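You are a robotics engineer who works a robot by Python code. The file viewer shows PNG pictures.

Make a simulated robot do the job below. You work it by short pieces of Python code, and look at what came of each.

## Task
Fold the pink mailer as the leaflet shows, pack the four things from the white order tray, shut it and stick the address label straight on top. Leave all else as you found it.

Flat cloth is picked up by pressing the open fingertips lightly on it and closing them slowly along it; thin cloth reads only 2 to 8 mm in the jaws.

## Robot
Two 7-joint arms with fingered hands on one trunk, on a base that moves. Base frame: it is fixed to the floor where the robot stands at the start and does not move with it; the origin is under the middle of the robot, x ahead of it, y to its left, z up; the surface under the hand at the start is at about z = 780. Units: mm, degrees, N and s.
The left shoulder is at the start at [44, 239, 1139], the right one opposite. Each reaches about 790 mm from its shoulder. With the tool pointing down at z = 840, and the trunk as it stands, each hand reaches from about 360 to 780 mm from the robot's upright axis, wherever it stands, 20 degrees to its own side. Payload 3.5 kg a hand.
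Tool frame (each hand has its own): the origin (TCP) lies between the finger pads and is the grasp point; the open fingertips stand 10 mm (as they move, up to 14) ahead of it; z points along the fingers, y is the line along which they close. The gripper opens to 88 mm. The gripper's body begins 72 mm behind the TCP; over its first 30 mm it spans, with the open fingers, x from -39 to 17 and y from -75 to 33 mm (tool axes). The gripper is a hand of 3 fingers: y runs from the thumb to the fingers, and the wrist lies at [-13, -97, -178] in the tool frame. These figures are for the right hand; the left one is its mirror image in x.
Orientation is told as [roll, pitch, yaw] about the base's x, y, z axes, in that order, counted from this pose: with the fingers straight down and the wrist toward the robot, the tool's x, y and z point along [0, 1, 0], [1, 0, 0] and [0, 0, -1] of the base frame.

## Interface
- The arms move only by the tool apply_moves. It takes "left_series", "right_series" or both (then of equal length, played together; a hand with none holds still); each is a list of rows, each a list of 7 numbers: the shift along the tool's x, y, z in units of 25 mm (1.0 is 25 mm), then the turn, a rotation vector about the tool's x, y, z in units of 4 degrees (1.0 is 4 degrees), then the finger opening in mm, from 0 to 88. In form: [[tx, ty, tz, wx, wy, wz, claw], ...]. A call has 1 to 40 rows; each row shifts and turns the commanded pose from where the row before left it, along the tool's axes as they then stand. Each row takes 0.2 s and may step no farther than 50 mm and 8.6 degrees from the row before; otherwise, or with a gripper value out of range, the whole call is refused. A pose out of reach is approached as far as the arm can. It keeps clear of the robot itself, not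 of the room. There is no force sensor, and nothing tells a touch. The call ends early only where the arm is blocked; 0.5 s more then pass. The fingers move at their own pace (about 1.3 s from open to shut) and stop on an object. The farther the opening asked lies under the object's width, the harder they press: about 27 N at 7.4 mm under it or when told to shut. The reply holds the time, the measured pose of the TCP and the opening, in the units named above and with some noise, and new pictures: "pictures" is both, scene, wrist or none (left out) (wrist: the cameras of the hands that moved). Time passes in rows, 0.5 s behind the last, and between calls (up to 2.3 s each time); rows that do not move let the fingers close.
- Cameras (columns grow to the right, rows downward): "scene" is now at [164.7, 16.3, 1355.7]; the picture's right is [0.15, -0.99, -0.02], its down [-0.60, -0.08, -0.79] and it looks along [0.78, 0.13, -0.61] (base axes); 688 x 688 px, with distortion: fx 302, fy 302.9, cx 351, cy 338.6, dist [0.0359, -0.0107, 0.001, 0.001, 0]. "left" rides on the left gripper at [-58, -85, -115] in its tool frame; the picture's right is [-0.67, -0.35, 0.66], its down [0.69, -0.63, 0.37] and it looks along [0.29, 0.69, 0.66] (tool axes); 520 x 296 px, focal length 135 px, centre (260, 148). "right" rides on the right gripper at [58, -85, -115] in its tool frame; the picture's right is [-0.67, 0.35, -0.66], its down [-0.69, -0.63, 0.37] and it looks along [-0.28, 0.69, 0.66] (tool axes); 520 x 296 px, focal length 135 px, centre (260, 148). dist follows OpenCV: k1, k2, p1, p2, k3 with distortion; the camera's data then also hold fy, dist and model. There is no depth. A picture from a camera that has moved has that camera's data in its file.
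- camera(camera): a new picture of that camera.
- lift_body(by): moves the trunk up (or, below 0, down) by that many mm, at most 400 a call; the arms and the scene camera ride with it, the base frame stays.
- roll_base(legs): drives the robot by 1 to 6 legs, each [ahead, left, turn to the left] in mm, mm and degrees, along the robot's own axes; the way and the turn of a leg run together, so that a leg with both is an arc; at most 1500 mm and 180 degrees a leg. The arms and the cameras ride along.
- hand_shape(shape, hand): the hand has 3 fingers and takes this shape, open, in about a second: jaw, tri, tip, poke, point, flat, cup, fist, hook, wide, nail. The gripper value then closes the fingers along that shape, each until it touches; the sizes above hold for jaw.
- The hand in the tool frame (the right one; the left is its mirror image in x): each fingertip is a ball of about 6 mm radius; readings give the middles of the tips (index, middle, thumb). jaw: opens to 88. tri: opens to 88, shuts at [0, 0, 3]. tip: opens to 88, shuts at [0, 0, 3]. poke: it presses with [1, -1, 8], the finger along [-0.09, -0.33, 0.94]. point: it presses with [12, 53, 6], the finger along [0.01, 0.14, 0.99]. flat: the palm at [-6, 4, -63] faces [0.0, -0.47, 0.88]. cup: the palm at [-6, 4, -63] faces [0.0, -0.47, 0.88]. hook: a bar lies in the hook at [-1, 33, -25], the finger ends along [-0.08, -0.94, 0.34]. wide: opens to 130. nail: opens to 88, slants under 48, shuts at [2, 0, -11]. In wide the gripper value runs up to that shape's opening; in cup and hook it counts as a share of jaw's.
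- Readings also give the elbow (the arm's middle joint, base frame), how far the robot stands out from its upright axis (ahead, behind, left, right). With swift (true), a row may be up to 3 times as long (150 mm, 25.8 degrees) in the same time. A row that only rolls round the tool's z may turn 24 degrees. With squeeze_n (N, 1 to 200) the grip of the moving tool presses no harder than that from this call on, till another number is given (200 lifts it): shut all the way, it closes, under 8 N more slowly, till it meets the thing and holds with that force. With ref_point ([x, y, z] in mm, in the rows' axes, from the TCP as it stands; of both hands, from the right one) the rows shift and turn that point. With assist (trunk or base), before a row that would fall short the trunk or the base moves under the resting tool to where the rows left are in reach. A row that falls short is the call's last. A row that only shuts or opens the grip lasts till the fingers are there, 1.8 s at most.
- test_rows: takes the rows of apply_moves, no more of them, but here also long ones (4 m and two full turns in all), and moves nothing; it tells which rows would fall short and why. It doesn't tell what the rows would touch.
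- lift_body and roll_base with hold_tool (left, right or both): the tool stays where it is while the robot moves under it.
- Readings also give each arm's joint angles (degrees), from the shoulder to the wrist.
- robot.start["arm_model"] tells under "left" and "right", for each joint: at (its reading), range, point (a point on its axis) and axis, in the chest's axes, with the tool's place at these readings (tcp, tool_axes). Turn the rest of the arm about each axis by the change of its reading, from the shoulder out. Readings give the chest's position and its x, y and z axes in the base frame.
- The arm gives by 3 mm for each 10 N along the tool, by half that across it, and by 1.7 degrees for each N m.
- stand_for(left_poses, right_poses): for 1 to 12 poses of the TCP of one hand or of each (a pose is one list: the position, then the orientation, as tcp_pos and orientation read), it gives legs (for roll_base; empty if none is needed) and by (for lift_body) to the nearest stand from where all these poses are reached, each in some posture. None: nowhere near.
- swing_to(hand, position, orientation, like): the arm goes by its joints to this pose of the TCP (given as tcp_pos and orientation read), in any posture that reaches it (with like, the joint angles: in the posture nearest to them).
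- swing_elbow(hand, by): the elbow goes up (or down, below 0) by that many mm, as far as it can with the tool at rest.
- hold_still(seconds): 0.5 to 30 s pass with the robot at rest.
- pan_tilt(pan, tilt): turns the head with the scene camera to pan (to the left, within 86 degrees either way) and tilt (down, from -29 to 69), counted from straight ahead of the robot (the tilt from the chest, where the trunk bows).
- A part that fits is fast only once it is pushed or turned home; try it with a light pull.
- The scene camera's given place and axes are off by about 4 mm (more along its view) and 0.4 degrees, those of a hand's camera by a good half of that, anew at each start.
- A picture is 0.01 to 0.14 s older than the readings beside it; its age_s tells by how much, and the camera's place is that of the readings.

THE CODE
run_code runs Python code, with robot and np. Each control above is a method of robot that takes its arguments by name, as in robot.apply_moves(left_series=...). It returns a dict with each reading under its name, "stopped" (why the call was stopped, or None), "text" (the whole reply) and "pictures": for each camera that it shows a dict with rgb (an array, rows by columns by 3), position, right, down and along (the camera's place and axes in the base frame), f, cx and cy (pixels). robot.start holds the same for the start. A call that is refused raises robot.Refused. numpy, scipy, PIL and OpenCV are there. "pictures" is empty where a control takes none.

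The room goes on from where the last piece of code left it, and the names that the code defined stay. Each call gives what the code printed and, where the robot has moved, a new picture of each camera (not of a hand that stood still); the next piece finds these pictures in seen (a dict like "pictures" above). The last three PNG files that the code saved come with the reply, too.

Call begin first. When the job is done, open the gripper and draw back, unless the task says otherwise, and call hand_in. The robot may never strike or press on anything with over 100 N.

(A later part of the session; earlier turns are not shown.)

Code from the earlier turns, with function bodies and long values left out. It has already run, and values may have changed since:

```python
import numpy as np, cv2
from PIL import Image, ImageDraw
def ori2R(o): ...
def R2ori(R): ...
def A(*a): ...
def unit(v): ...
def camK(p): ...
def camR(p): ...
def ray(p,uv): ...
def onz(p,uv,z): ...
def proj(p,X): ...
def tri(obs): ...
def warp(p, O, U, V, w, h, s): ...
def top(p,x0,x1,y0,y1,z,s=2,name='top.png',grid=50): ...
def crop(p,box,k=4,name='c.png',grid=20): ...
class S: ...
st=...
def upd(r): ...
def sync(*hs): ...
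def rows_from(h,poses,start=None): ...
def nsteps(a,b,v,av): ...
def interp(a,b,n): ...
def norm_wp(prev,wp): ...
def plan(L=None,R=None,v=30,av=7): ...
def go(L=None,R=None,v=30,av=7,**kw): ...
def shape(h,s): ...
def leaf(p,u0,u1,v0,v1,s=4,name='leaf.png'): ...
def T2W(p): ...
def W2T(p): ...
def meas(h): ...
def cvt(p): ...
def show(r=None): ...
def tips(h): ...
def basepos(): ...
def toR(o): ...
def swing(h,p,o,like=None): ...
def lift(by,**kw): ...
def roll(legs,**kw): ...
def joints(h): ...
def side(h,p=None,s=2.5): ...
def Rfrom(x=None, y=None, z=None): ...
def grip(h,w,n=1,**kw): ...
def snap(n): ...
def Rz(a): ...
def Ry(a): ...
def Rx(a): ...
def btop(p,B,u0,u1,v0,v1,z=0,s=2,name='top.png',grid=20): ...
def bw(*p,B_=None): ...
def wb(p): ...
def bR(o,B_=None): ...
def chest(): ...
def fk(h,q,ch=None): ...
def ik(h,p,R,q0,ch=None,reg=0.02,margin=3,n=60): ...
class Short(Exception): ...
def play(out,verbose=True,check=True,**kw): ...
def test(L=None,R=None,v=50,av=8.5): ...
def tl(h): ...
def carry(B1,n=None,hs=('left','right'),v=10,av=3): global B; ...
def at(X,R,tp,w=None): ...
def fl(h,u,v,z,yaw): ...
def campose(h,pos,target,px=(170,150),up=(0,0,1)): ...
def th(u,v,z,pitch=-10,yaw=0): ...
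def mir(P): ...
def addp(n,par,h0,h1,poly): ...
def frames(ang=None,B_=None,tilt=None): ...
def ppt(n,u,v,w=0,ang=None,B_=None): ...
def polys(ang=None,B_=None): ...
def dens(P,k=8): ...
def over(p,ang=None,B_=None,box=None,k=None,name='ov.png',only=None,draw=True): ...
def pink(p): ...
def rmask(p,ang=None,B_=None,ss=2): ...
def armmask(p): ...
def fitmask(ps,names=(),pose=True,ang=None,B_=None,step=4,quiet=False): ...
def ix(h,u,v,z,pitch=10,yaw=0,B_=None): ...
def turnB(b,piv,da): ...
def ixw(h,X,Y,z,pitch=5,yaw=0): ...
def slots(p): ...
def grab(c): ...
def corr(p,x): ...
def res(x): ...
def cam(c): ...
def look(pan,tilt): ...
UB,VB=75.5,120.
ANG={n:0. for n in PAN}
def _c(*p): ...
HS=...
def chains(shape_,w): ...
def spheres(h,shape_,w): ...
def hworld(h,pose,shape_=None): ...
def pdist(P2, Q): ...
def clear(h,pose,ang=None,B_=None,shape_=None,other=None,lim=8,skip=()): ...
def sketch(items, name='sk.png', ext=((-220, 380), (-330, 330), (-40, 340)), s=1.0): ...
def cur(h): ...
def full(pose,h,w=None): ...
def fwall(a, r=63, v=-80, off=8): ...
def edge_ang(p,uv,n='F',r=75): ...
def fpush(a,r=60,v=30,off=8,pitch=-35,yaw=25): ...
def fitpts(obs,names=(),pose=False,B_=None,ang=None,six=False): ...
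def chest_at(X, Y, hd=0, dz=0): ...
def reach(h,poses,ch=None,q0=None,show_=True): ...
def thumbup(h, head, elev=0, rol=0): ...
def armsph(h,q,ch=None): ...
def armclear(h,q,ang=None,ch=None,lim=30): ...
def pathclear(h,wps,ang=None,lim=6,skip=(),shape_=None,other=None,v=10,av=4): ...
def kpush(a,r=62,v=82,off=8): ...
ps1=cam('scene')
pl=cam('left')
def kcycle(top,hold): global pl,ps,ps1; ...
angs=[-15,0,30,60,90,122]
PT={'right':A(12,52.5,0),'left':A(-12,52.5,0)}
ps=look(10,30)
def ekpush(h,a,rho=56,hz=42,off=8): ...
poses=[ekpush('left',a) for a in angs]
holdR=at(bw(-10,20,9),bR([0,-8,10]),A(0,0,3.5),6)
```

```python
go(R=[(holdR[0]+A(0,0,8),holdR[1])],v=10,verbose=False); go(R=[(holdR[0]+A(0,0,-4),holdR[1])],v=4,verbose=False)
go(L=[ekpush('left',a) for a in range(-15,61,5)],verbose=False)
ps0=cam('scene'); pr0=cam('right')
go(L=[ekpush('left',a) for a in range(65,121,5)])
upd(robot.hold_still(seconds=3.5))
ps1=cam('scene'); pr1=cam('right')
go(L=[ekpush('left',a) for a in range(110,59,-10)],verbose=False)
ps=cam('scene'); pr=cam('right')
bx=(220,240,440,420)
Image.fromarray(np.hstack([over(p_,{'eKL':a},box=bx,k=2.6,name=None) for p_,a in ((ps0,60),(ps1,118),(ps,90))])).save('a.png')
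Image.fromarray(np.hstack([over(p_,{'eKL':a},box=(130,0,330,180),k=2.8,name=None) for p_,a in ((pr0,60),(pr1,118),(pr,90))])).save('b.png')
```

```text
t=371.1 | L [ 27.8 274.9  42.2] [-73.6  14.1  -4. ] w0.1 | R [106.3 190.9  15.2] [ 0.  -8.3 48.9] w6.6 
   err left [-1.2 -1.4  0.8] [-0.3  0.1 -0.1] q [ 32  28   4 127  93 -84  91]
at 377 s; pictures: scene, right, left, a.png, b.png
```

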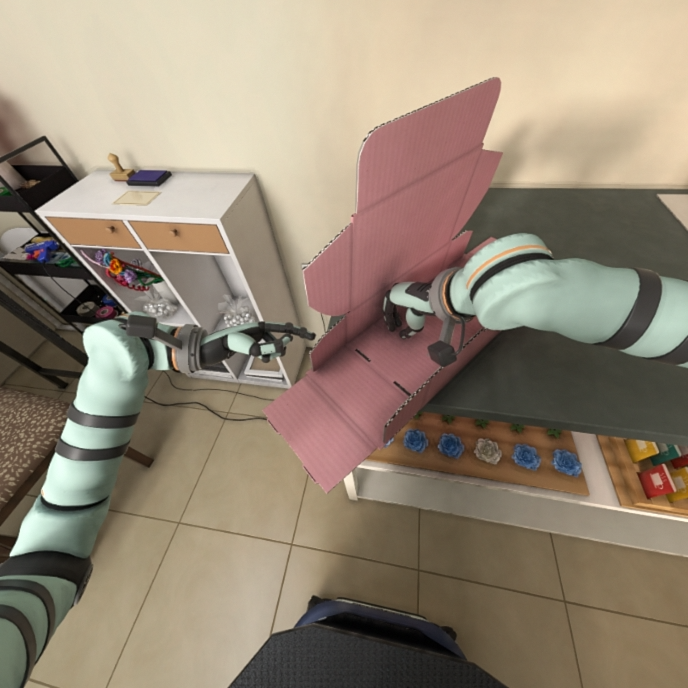

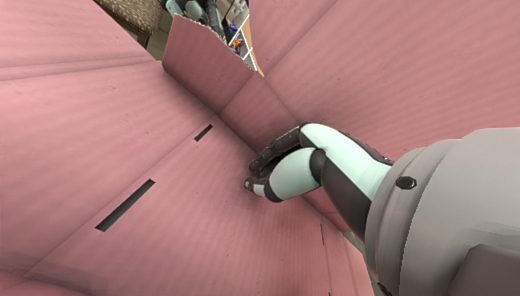

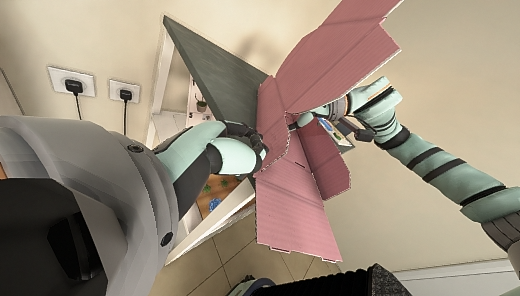

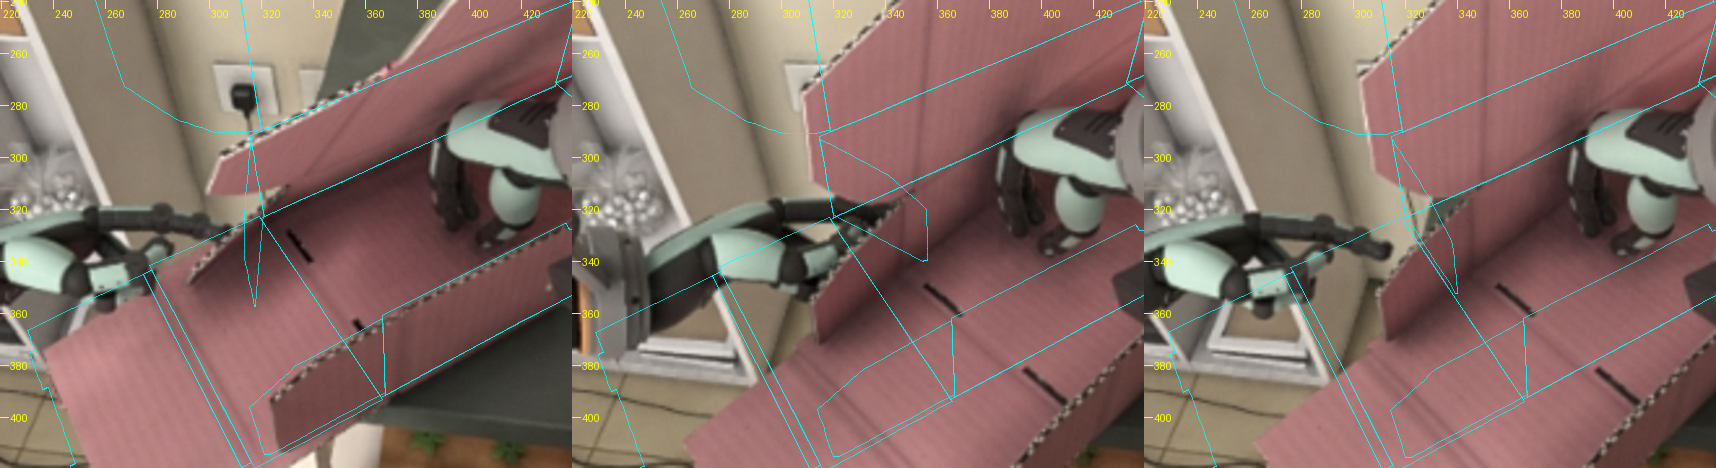

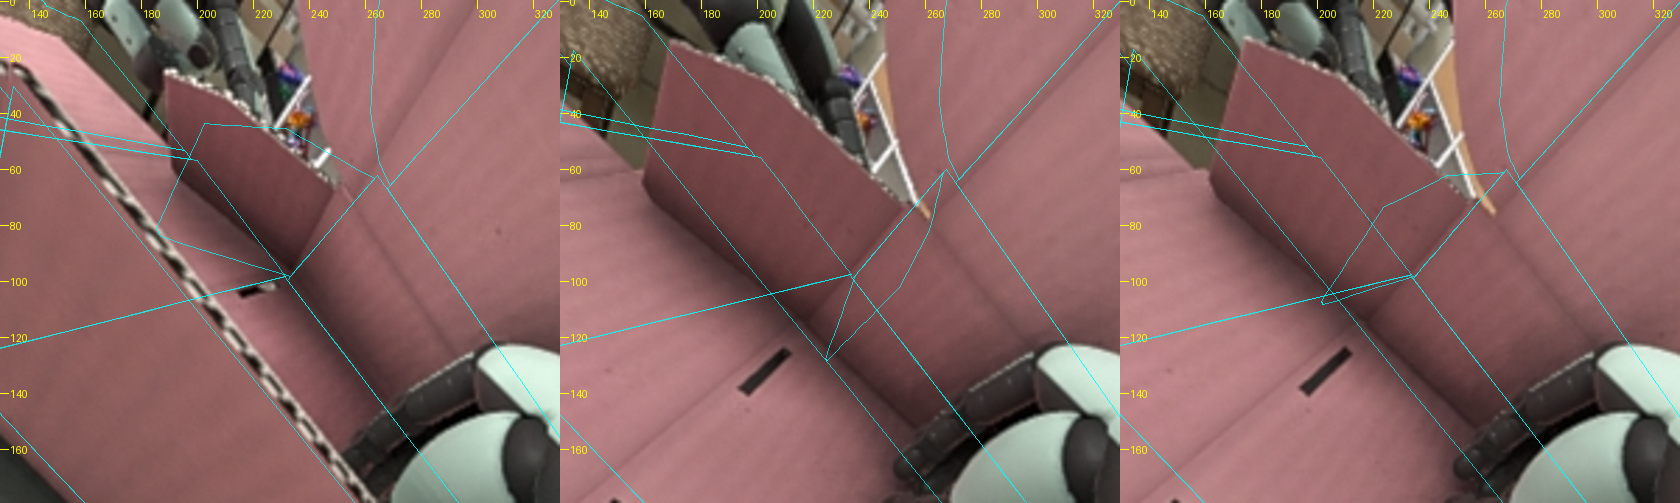

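```python
pl=cam('left')
a,b=fitmask([ps],['K'],B_=[135,165,55],ang={'K':97,'eKL':8},step=6)
a,B=fitmask([ps,pl],['K','lid','eKL','F'],B_=b,ang=a,step=3); ANG.update(a)
over(ps); Image.fromarray(np.vstack([over(pl,k=2,name=None),over(pr,k=2,name=None)])).save('b.png')
a0,b0=fitmask([ps0],['K','eKL'],B_=[130,172,48],ang={'K':112,'eKL':12},step=5)
over(ps0,a0,b0,name='c.png')
```

```text
fit B [122.2 140.7  51.9] {'K': np.float64(98.4)} cost 4020
fit B [123.4 139.9  52. ] {'K': np.float64(98.1), 'lid': np.float64(-0.8), 'eKL': np.float64(6.9), 'F': np.float64(92.0)} cost 5368
fit B [127.2 174.2  39.3] {'K': np.float64(123.6), 'eKL': np.float64(20.1)} cost 4375
at 377 s; pictures: ov.png, b.png, c.png
```

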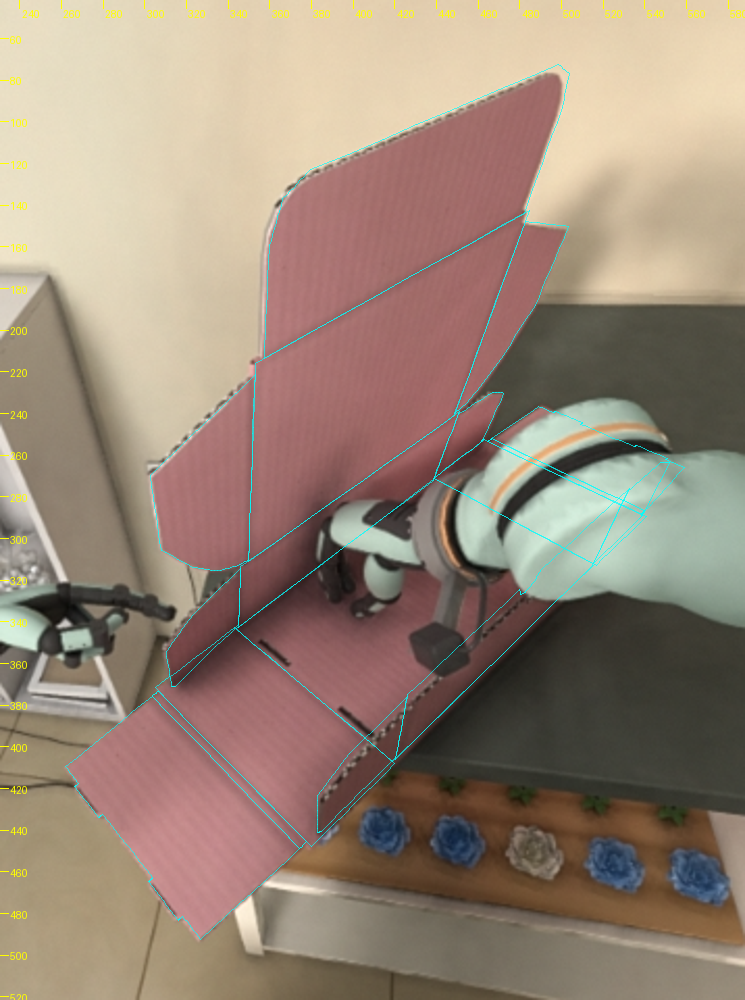

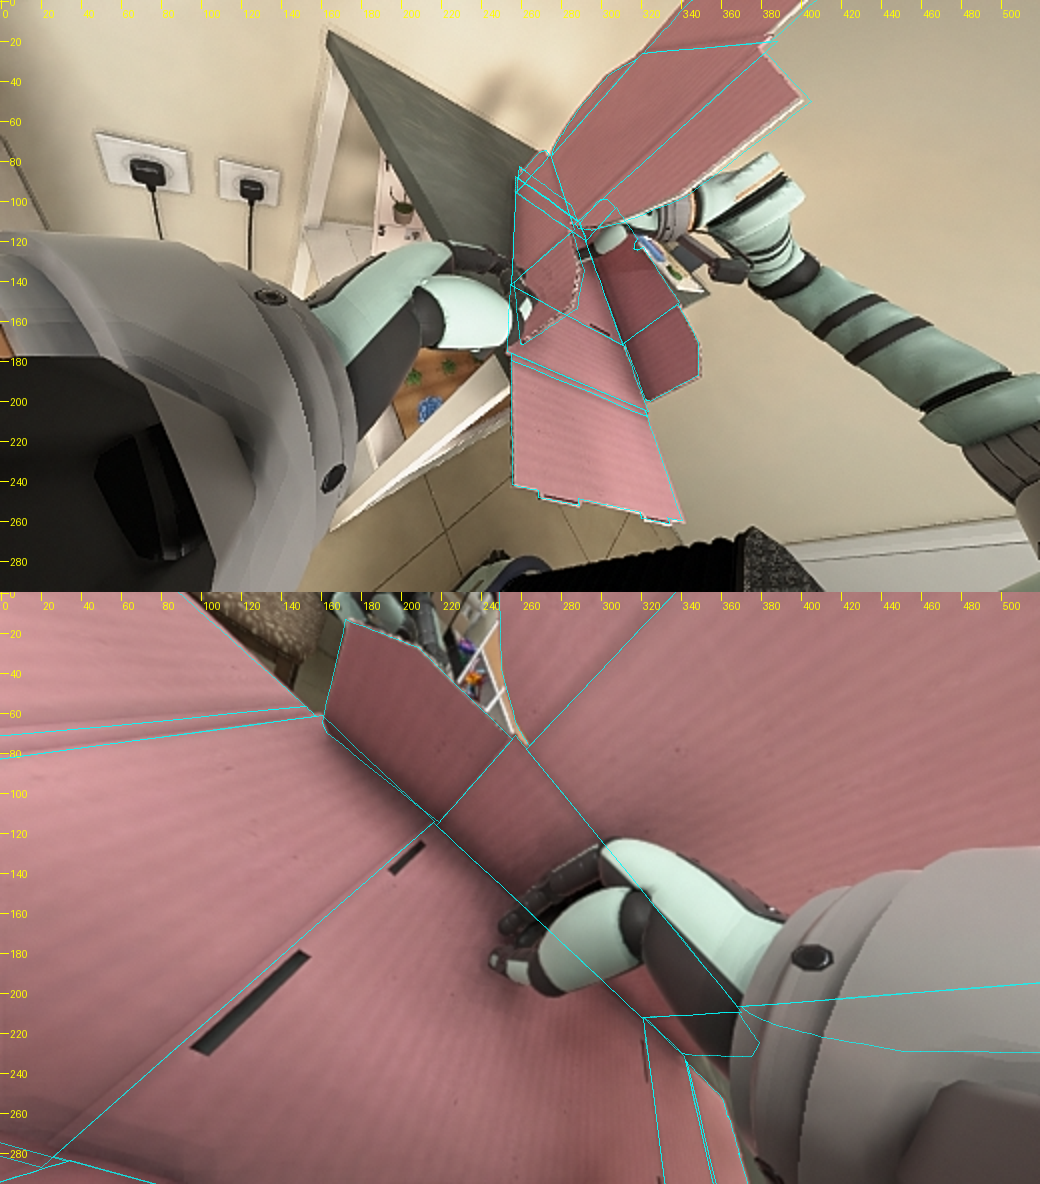

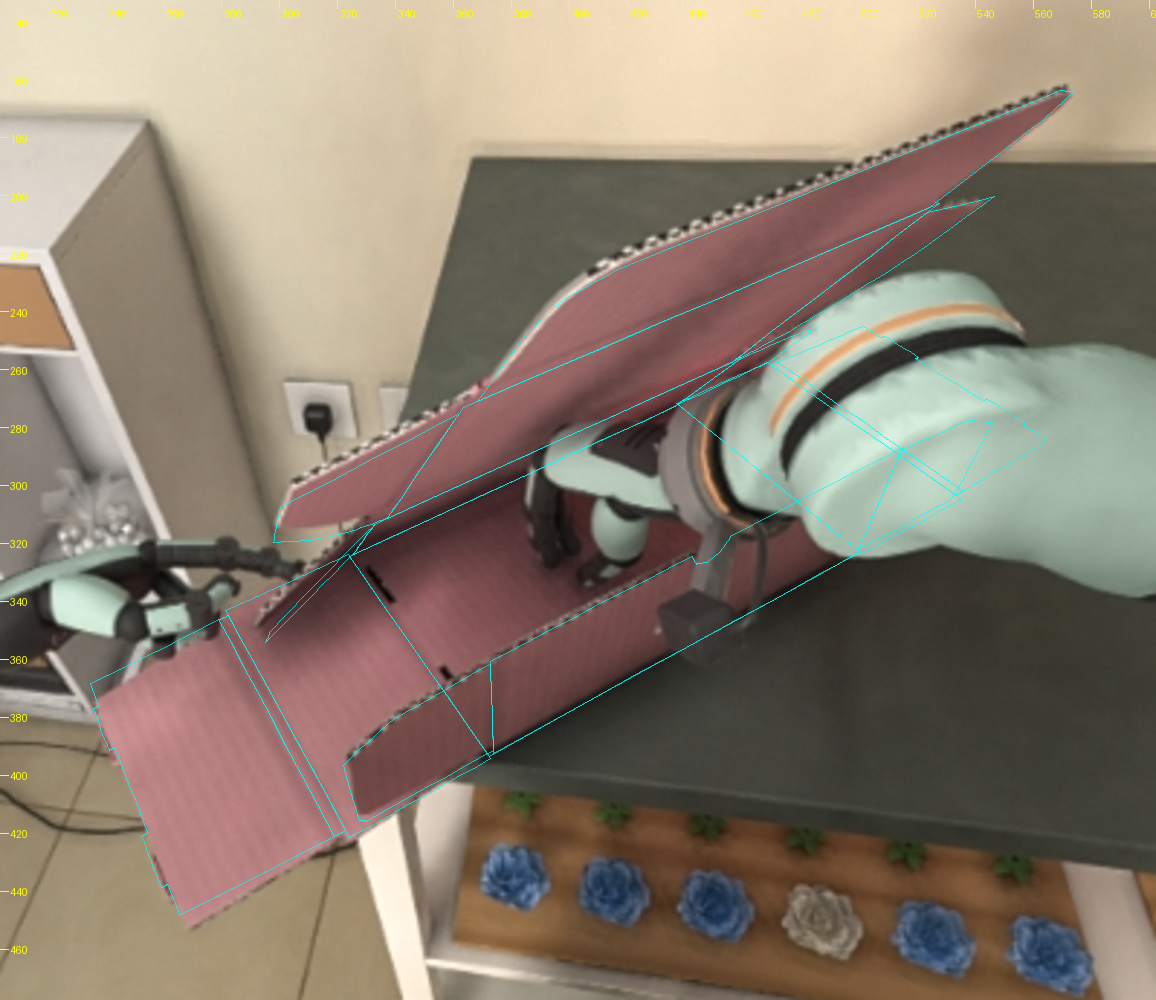

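```python
wl=[st.cmd['left'][0]+A(-30,50,20),(A(20,420,200),[0,0,-40])]
print(pathclear('left',wl)); go(L=wl,verbose=False)
c=st.cmd['right'][0]
gp=ppt('F',-UB-52,-30,-1)
wr=[c+A(0,0,16),(bw(-8,-20,30),bR([0,0,0])),(bw(-20,-30,115),bR([0,0,0])),(gp+A(0,0,60),bR([0,0,0]),36),gp]
print(pathclear('right',wr,skip=('base',))); go(R=wr,v=20)
ps=cam('scene'); a,B=fitmask([ps],['K'],step=2); ANG.update(a); pr=cam('right'); over(pr,name='b.png')
```

```text
{}
{}
t=384.2 | L [ 21.3 417.6 200.8] [  0.    0.2 -40. ] w80.6 | R [101.6  59.9  54.1] [ 0.  -0.1 51.6] w35.5 
   err right [ 0.5 -2.7  0.1] [ 0.1 -0.1 -0.3] q [ 94  69 -60 110 104 -69  32]
fit B [123.  140.7  52. ] {'K': np.float64(98.5)} cost 2546
at 384 s; pictures: scene, right, left, b.png
```

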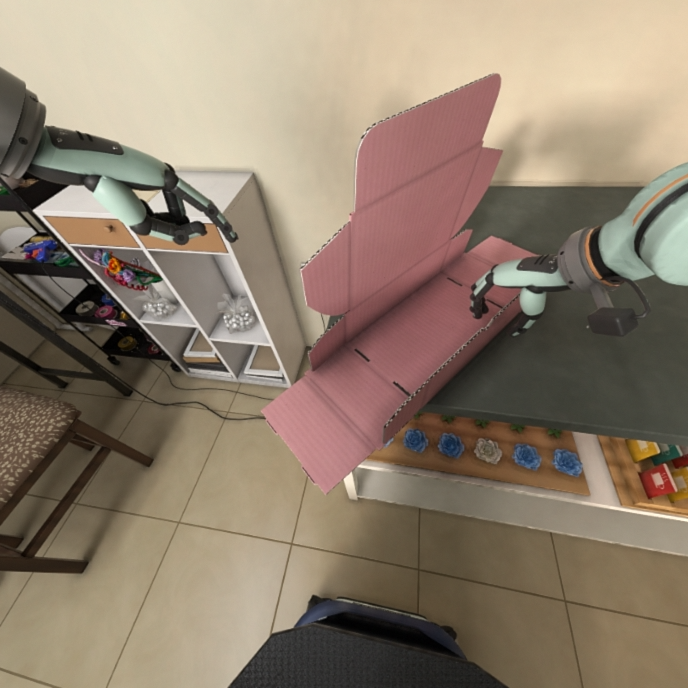

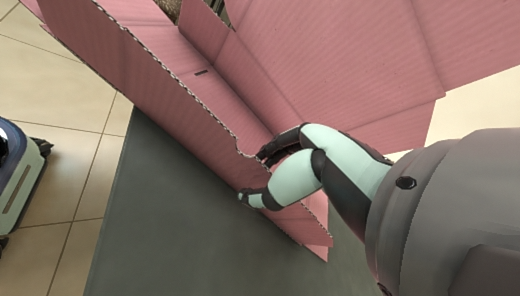

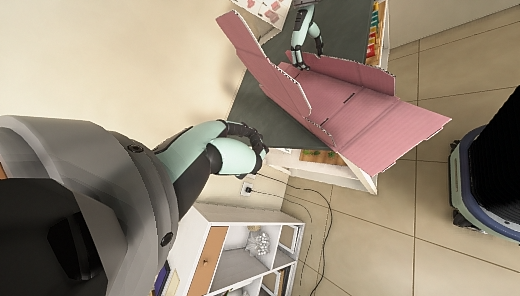

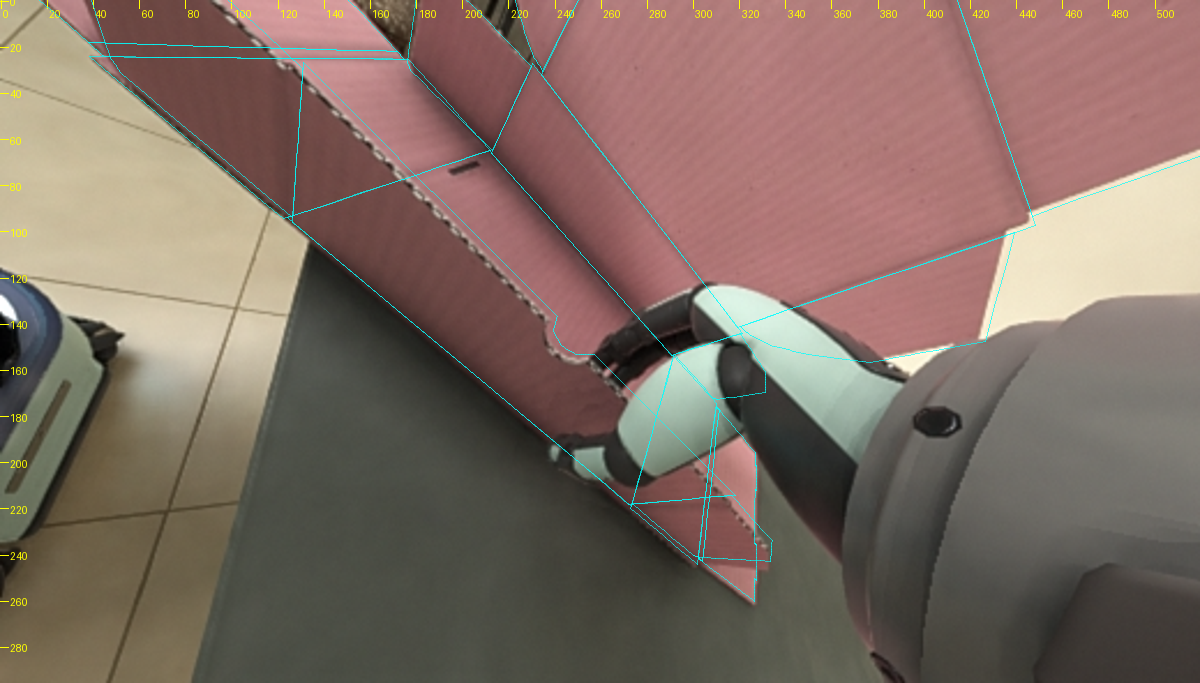

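```python
grip('right',0,squeeze_n=18)
go(R=[st.cmd['right'][0]+A(0,0,3)],verbose=False)
carry([150,65,-2],hs=('right',),v=10,av=3)
go(R=[st.cmd['right'][0]+A(0,0,-3)],verbose=False)
grip('right',30)
go(R=[st.cmd['right'][0]+A(0,0,70)],v=15,verbose=False)
go(R=[(A(40,-120,170),[0,0,15])],verbose=False)
roll([[20,-105,0]])
ps=look(0,32); a,B=fitmask([ps],['K'],step=4); ANG.update(a); over(ps)
```

```text
t=391.1 | L [ 21.4 417.8 200.5] [  0.    0.1 -40. ] w80.6 | R [73.8 36.  56.7] [ 0.2 -0.2 -2.3] w0.1 
   err right [-0.  -1.  -0.3] [ 0.2 -0.2 -0.2] q [107  69 -74 126  92 -99 117]
t=397.8 | L [ 42.1 309.8 201.1] [  0.1   0.2 -40. ] w80.6 | R [  60.9 -229.8  168.6] [ 0.  -0.1 14.8] w31.6 
base [-455.4   64.6    0.2]
fit B [151.2  61.4  -5.9] {'K': np.float64(97.6)} cost 4289
at 399 s; pictures: scene, right, left, ov.png
```

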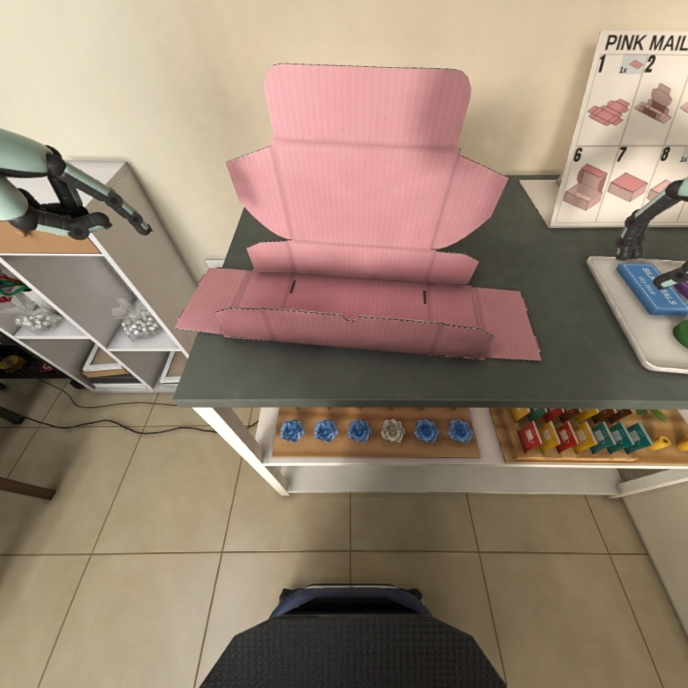

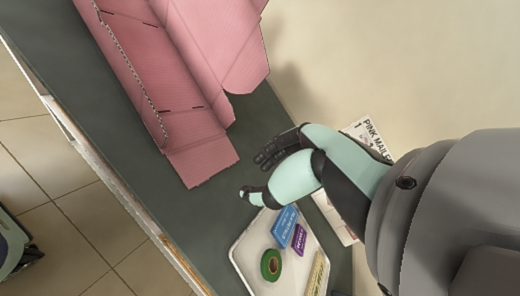

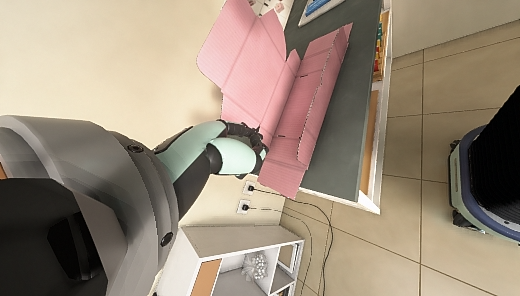

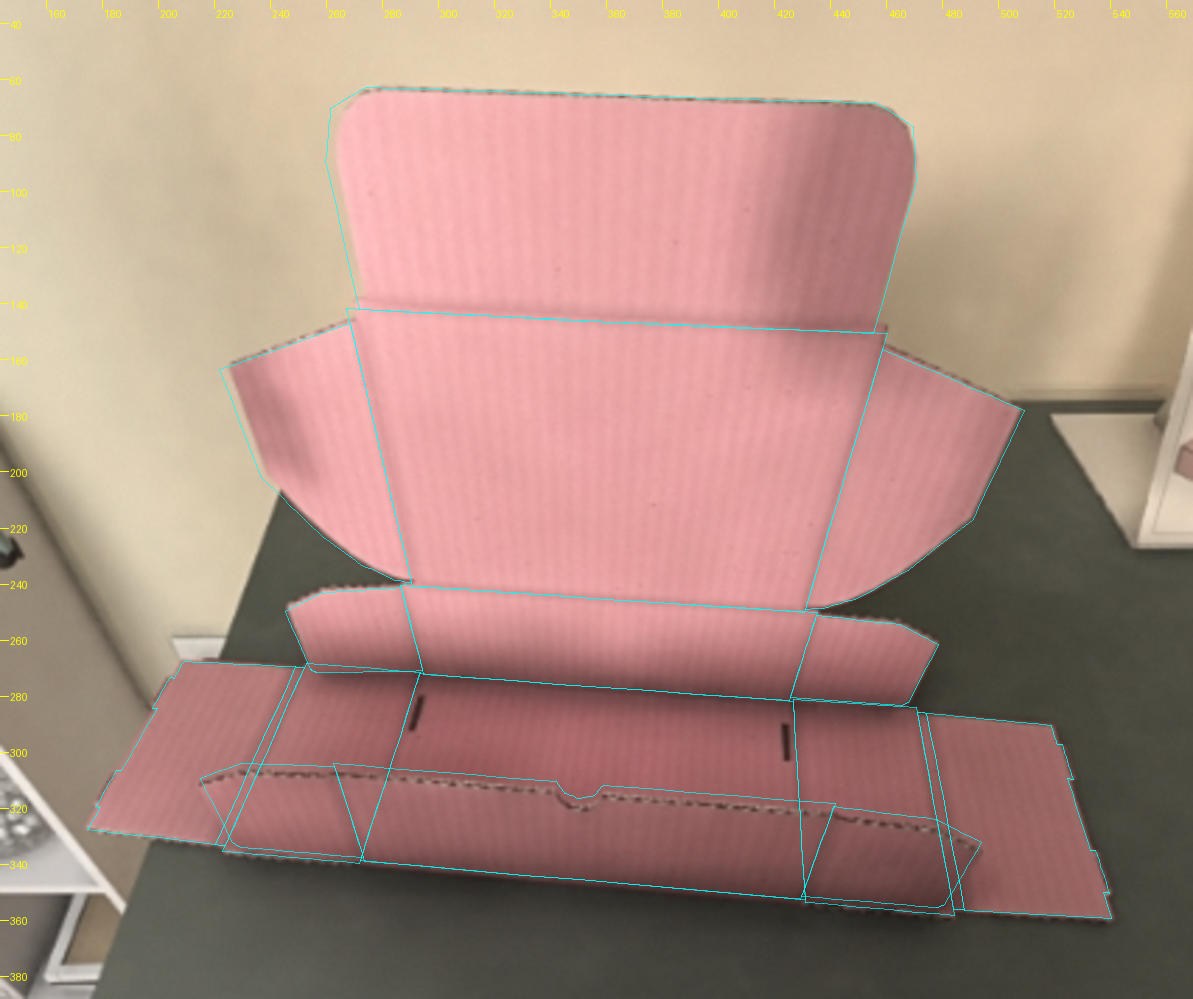

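```python
ANG['F']=89.
roll([[50,0,0]])
ps=cam('scene'); a,B=fitmask([ps],['K'],step=2); ANG.update(a)
def brace(h,pitch,v,z=9,u=64,w=88,yaw=0):
    s=1 if h=='right' else -1
    return at(bw(u,v,z),bR([0,pitch,yaw]),A(-2*s,49.5,2.7),w)
wr=[brace('right',-5,25,150,u=25),brace('right',-5,25,60,u=45),brace('right',-2,25,16,u=60),brace('right',0,25,9)]
print(pathclear('right',wr,skip=('base',)))
def wallang(h,pose,n,rng,ang=None,shape_=None,sub=None):
    # the first angle in rng at which the panel chain clears the hand
    for a in rng:
        c=clear(h,pose,{**(ang or {}),n:a},shape_=shape_,lim=0.01)
        if not any(k in c for k in (sub or (n,))): return a
for p_ in (0,5,10,20,28): print(p_,wallang('right',brace('right',p_,25),'K',range(110,40,-1),sub=('K','lid','tuck')))
reach('right',[brace('right',28,25)]); test(R=wr+[brace('right',28,25)])
```

```text
t=400.5 | L [ 89.7 310.4 201.6] [  0.1   0.  -40. ] w80.6 | R [ 110.4 -227.3  171. ] [-0.1 -0.2 14.7] w31.6 
base [-402.6   63.1    0.2]
fit B [150.6  60.8  -5.9] {'K': np.float64(97.3)} cost 4406
{'K': ('47/48', ('m1', -4)), 'lid': ('44/48', ('m1', 5)), 'table': ('47/48', ('m3', 3))}
0 92
5 88
10 83
20 74
28 67
   r [ 115   33  -78   77  121 -105  108] e0 elbow [  40. -183.  238.] wrist [180.  72. 183.]
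['every row is in reach']
at 400 s; pictures: scene, right, left
```

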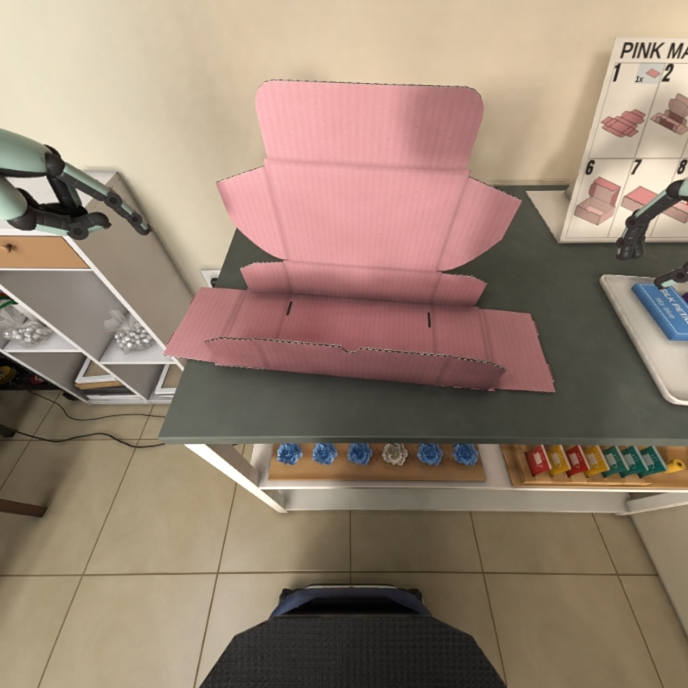

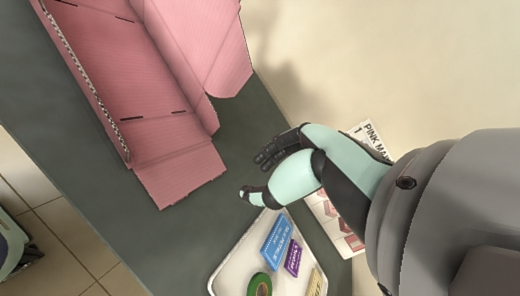

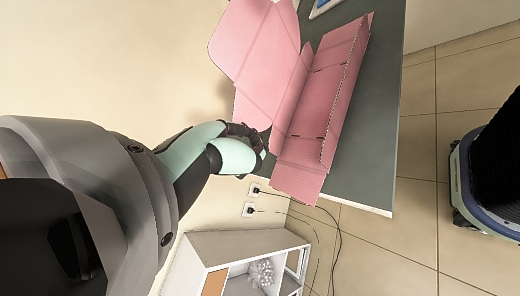

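```python
wr=[brace('right',-5,25,150,u=25),brace('right',-5,25,60,u=45),brace('right',-3,25,20,u=60),brace('right',-1,25,12,u=62)]
go(R=wr,v=25,verbose=False); go(R=[brace('right',0,25,4,u=62)],v=3); print(tl('right'))
go(R=[brace('right',28,25,4,u=63)],av=3); print(tl('right'))
upd(robot.hold_still(seconds=3)); ps1=cam('scene'); pl1=cam('left')
a1,b1=fitmask([ps1,pl1],['K','lid'],ang={'K':68},step=3)
go(R=[brace('right',0,25,4,u=62)],av=5,verbose=False)
go(R=[brace('right',0,25,16,u=60),brace('right',0,25,16,u=48)],v=10,verbose=False)
ps=cam('scene'); pl=cam('left'); a,B=fitmask([ps,pl],['K','lid'],ang={'K':90},B_=b1,step=3); ANG.update(a)
over(ps); Image.fromarray(np.vstack([over(pl1,a1,b1,k=2,name=None),over(pl,k=2,name=None)])).save('b.png')
```

```text
t=406.0 | L [ 89.8 312.5 200.7] [  0.   0. -40.] w80.6 | R [166.4  88.7  10.8] [ 0. -1. -6.] w85.1 
   err right [0.7 2.2 4.1] [-0.1 -1.  -0.1] q [ 114   36  -84  104   89 -105  134]
r z10.8 tips [[5.2, 48.2, 1.8], [-10.3, 49.3, 3.2], [0.2, -50.7, 1.3]] tz [9.8 8.5 8.6]
t=408.5 | L [ 89.9 312.6 200.9] [  0.   0. -40.] w80.6 | R [175.   85.7  34. ] [ 0.1 26.6 -6. ] w81.3 
   err right [1.2 0.1 4.4] [-0.1 -1.4 -0.1] q [ 114   34  -76   79  119 -106  110]
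r z34.0 tips [[5.2, 48.2, 1.8], [-9.0, 49.4, 3.8], [0.2, -50.7, 1.3]] tz [10.8  8.5 55.5]
fit B [150.4  62.1  -6. ] {'K': np.float64(63.1), 'lid': np.float64(-0.7)} cost 10290
fit B [148.7  63.5  -6.8] {'K': np.float64(64.1), 'lid': np.float64(7.2)} cost 9368
at 419 s; pictures: scene, right, ov.png, b.png
```

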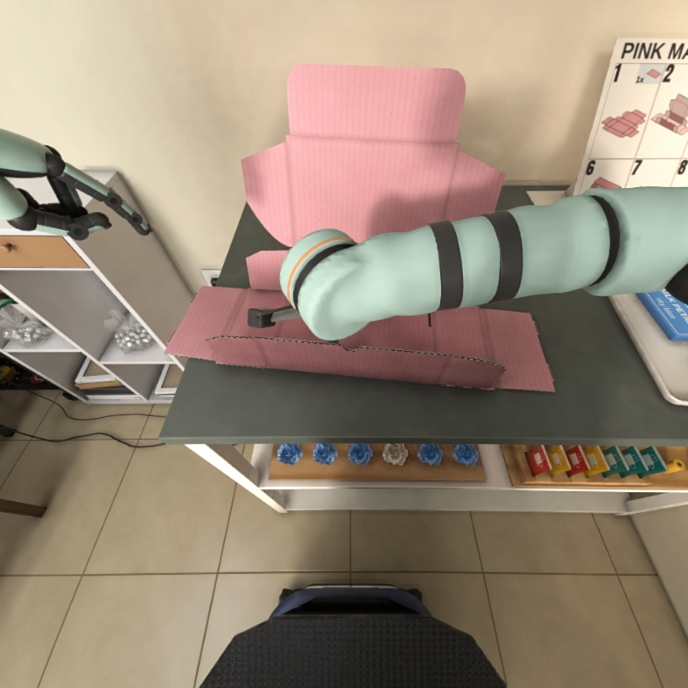

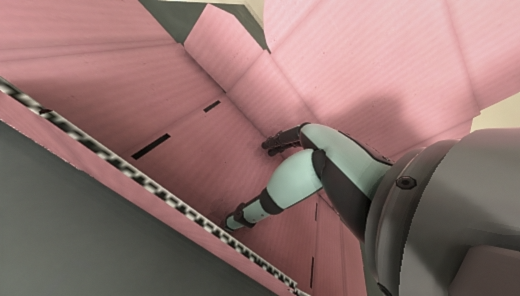

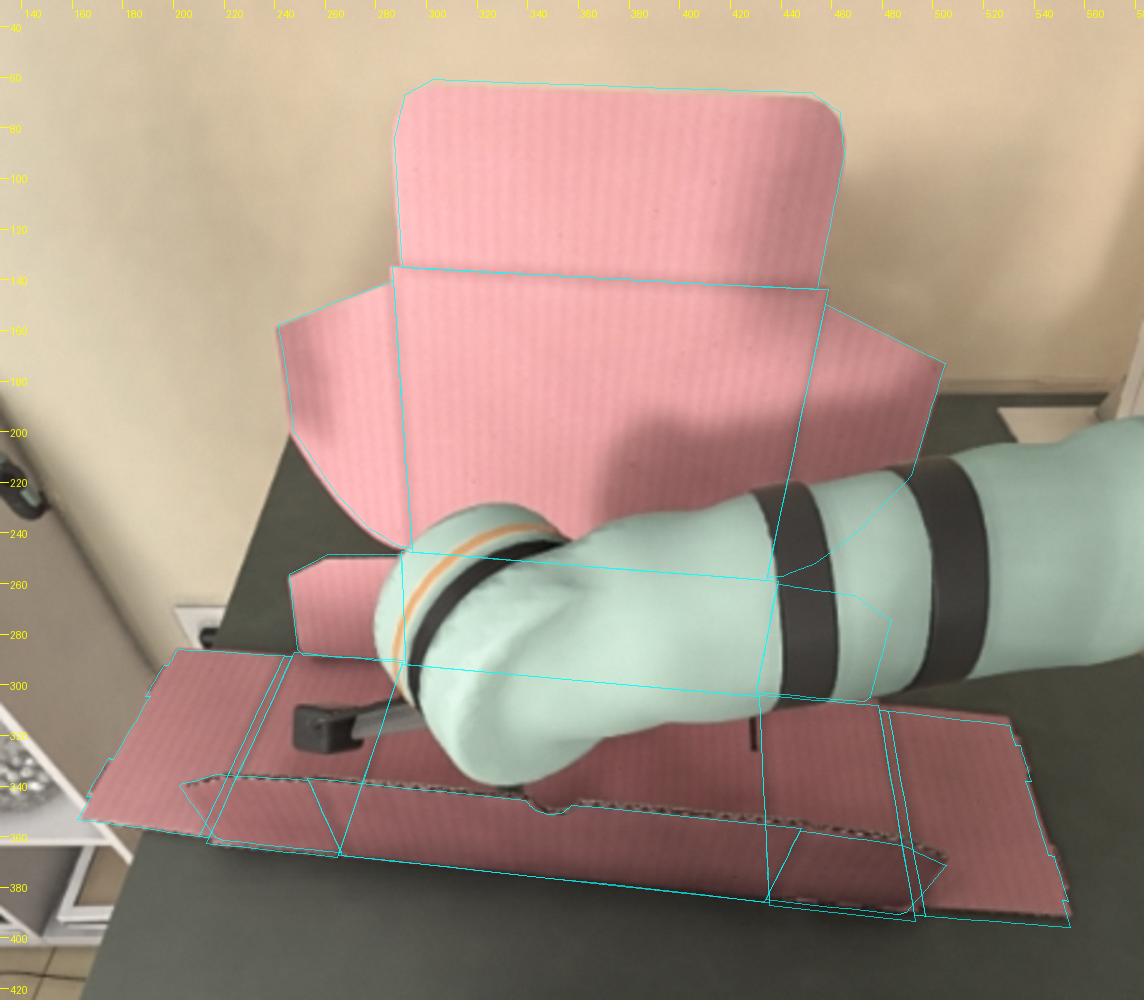

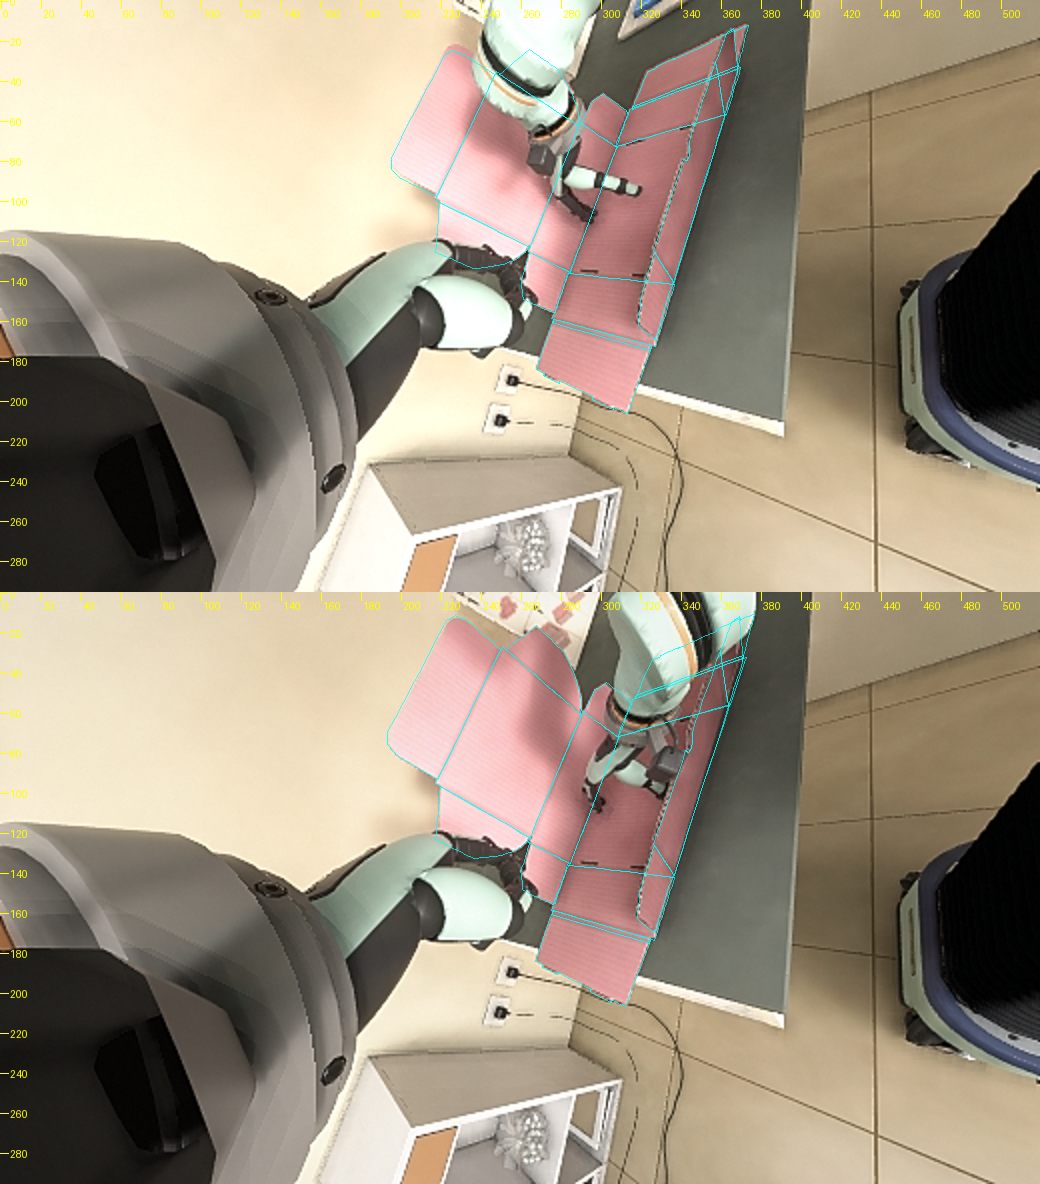

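```python
B=A(150.5,61.3,-6.0); ANG.update(K=69,lid=0)
go(R=[brace('right',5,25,14,u=62)],v=10,verbose=False); go(R=[brace('right',6,25,4,u=63)],v=3,verbose=False)
def ekpush(h,a,rho=55,hz=42,off=8,K=83):
    s=1 if h=='left' else -1; n='eKL' if s==1 else 'eKR'; xs=[-30,0,45,90,125]
    return at(ppt(n,UB+hz,s*(117.5+rho),-off,{n:a,'K':K}),thumbup(h,-s*np.interp(a,xs,[72,72,78,78,78]),np.interp(a,xs,[-14,-14,-16,-20,-22]),0),PT[h],0)
angs=[-28,0,30,60,90,125]; poses=[ekpush('left',a) for a in angs]
p0=poses[0]; app=[(p0[0]+A(-40,110,80),p0[1]),(p0[0]+A(0,50,0),p0[1]),p0]
print(pathclear('left',app))
for (q,e),a,ps_ in zip(reach('left',poses),angs,poses): print(a,armclear('left',q,{'eKL':max(a,0),'K':83}),clear('left',ps_,{'eKL':max(a,0),'K':83},other=(cur('right'),'jaw')),clear('right',cur('right'),{'eKL':a,'K':83},skip=('base',)))
test(L=app+poses)
```

```text
{'eKL': ('36/37', ('t3', 4))}
   l [  62   36    0   61  137 -103   49] e0 elbow [-48. 428.  26.] wrist [243. 385.  59.]
   l [  57   38    1   69  139 -102   52] e0 elbow [-68. 445.  14.] wrist [220. 398.  62.]
   l [  55   40    0   74  143 -105   55] e0 elbow [-79. 458.  13.] wrist [203. 399.  69.]
   l [  52   41   -1   81  143 -104   58] e0 elbow [-89. 464.   9.] wrist [185. 384.  78.]
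   l [  51   41   -2   89  138 -101   62] e0 elbow [-93. 464.   4.] wrist [171. 358.  88.]
   l [ 54  39  -5  91 132 -98  65] e0 elbow [-82. 450.   3.] wrist [173. 323.  93.]
-28 {} {'eKL': ('t3', 8)} {'K': ('m2', 3), 'table': ('m3', -2)}
0 {} {'eKL': ('i3', 0)} {'K': ('m2', 3), 'table': ('m3', -2)}
30 {} {'eKL': ('i3', 0)} {'K': ('m2', 3), 'table': ('m3', -2)}
60 {} {'eKL': ('i3', 0)} {'K': ('m2', 3), 'table': ('m3', -2)}
90 {} {'eKL': ('i3', 0)} {'K': ('m2', 3), 'table': ('m3', -2)}
125 {} {'eKL': ('i3', 0)} {'K': ('m2', 3), 'table': ('m3', -2)}
['every row is in reach']
at 426 s; pictures: scene, right
```

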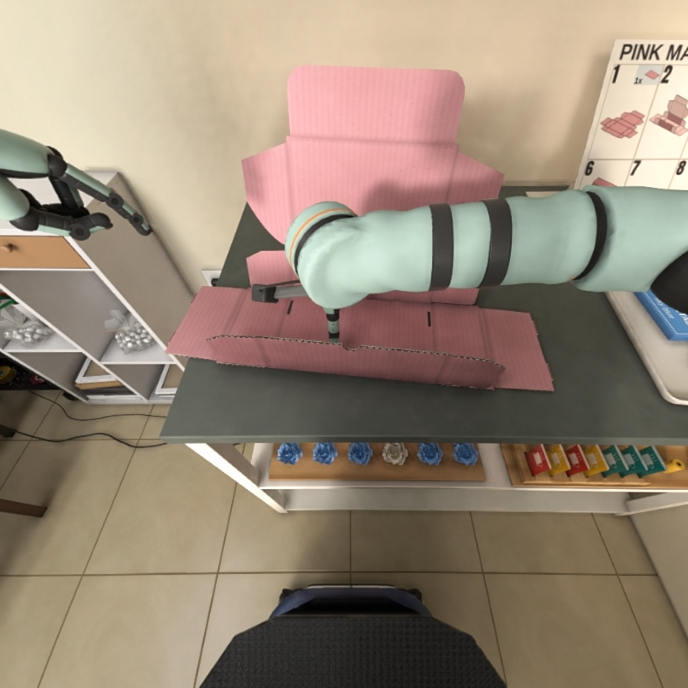

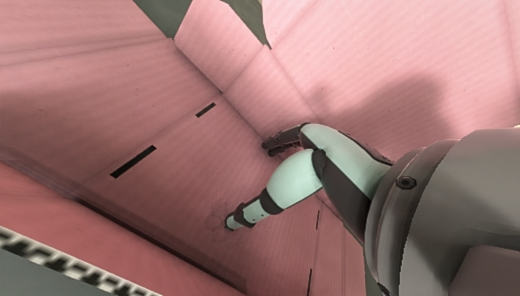

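```python
go(L=app,v=25,verbose=False)
go(L=[ekpush('left',a) for a in range(-20,51,5)]); print(tl('left'))
ps=cam('scene'); pr=cam('right'); pl=cam('left')
Image.fromarray(np.vstack([over(pl,{'K':83,'eKL':45},k=2,name=None),over(pr,{'K':83,'eKL':45},k=2,name=None)])).save('b.png')
```

```text
t=436.3 | L [168.9 250.5  46.3] [-77.6  10.5 -34. ] w0.0 | R [167.   88.3  17.7] [-0.1  4.8 -6.4] w80.1 
   err left [ 1.3  3.6 -0.1] [-0.2 -0.1 -0.1] q [  54   44   -4   79  146 -102   54]
l z46.3 tips [[-11.0, 53.7, 0.7], [8.5, -4.3, -48.6], [-14.3, 25.7, -22.8]] tz [46.9 49.2 60.2]
at 438 s; pictures: scene, left, b.png
```

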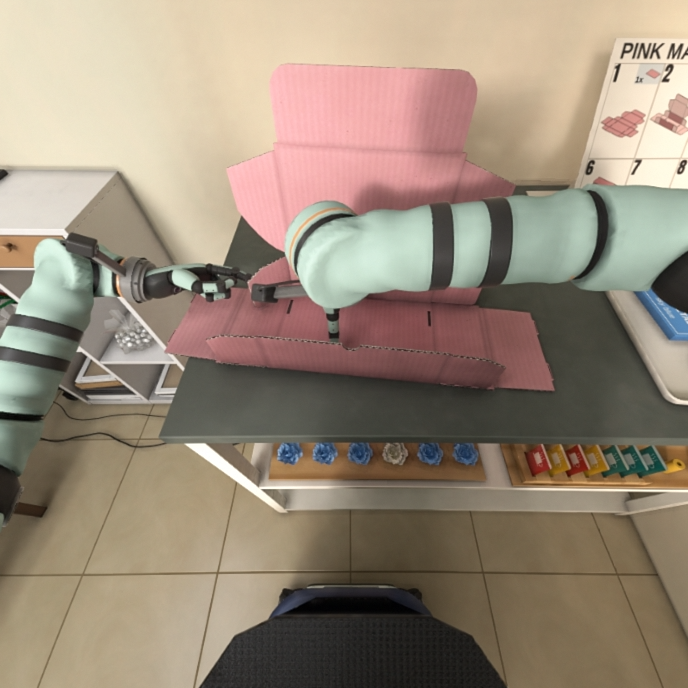

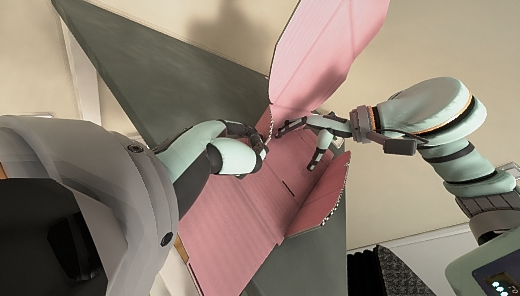

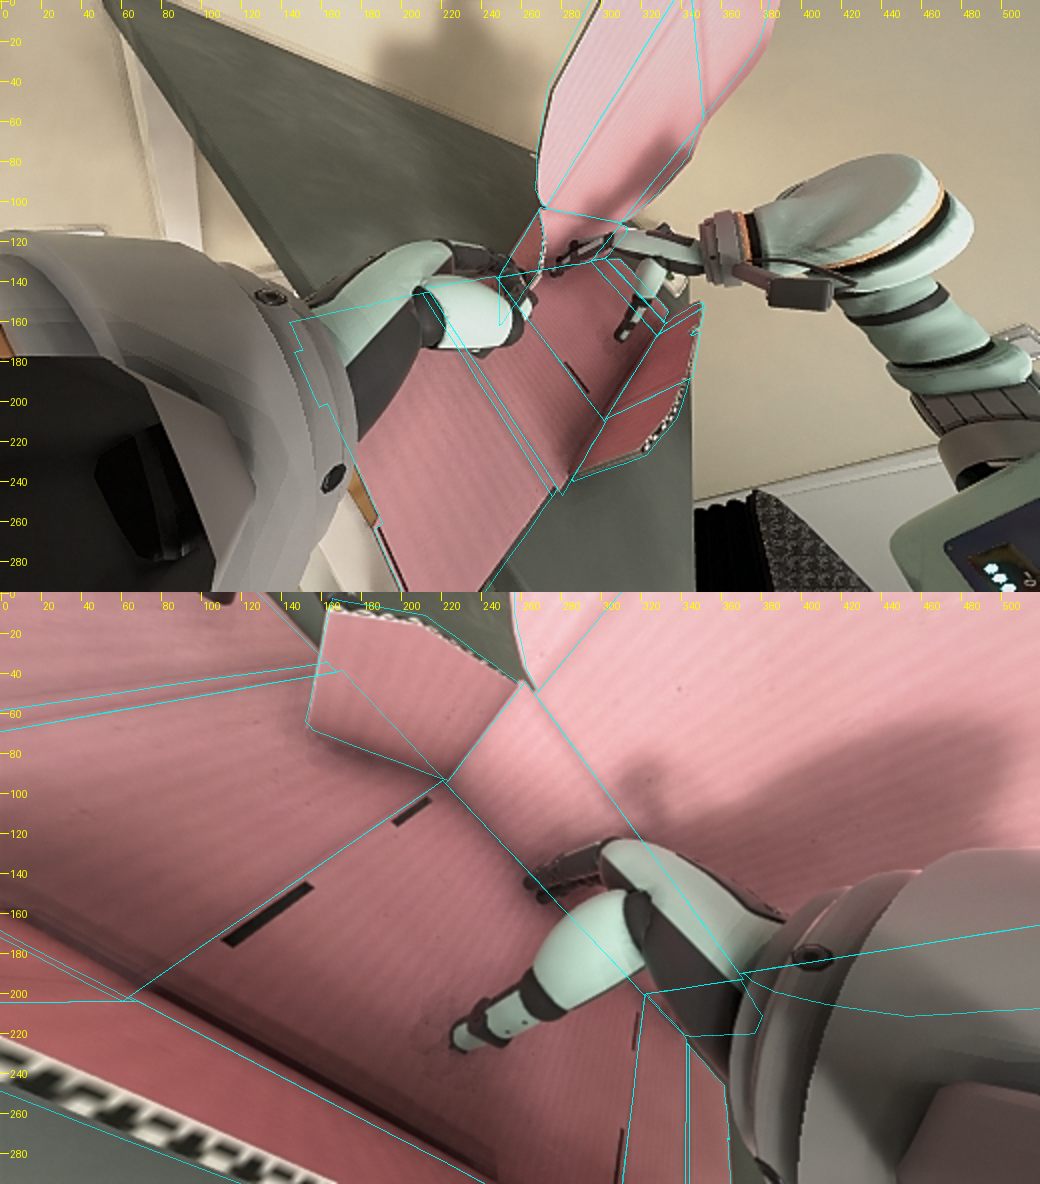

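```python
go(L=[ekpush('left',a) for a in range(55,126,5)]); print(tl('left'))
upd(robot.hold_still(seconds=3.5))
pr1=cam('right'); pl1=cam('left')
go(L=[ekpush('left',a) for a in range(115,49,-10)],verbose=False)
pr=cam('right'); pl=cam('left')
Image.fromarray(np.vstack([np.hstack([over(p_,{'K':83,'eKL':a},box=(130,0,390,220),k=2.6,name=None) for p_,a in ((pr1,120),(pr,90))]),np.hstack([over(p_,{'K':83,'eKL':a},box=(180,40,440,260),k=2.6,name=None) for p_,a in ((pl1,120),(pl,90))])])).save('b.png')
```

```text
t=443.9 | L [147.6 184.   51.1] [-73.   14.1 -32.6] w80.5 | R [167.1  88.2  17.5] [-0.1  4.8 -6.4] w79.9 
   err left [-0.5  1.9 -0.4] [-0.  -0.1  0.2] q [ 54  42  -9  91 134 -93  63]
l z51.1 tips [[-11.1, 51.2, -0.3], [8.5, -4.3, -48.6], [-14.3, 25.7, -22.8]] tz [49.  58.  64.6]
at 453 s; pictures: scene, left, b.png
```

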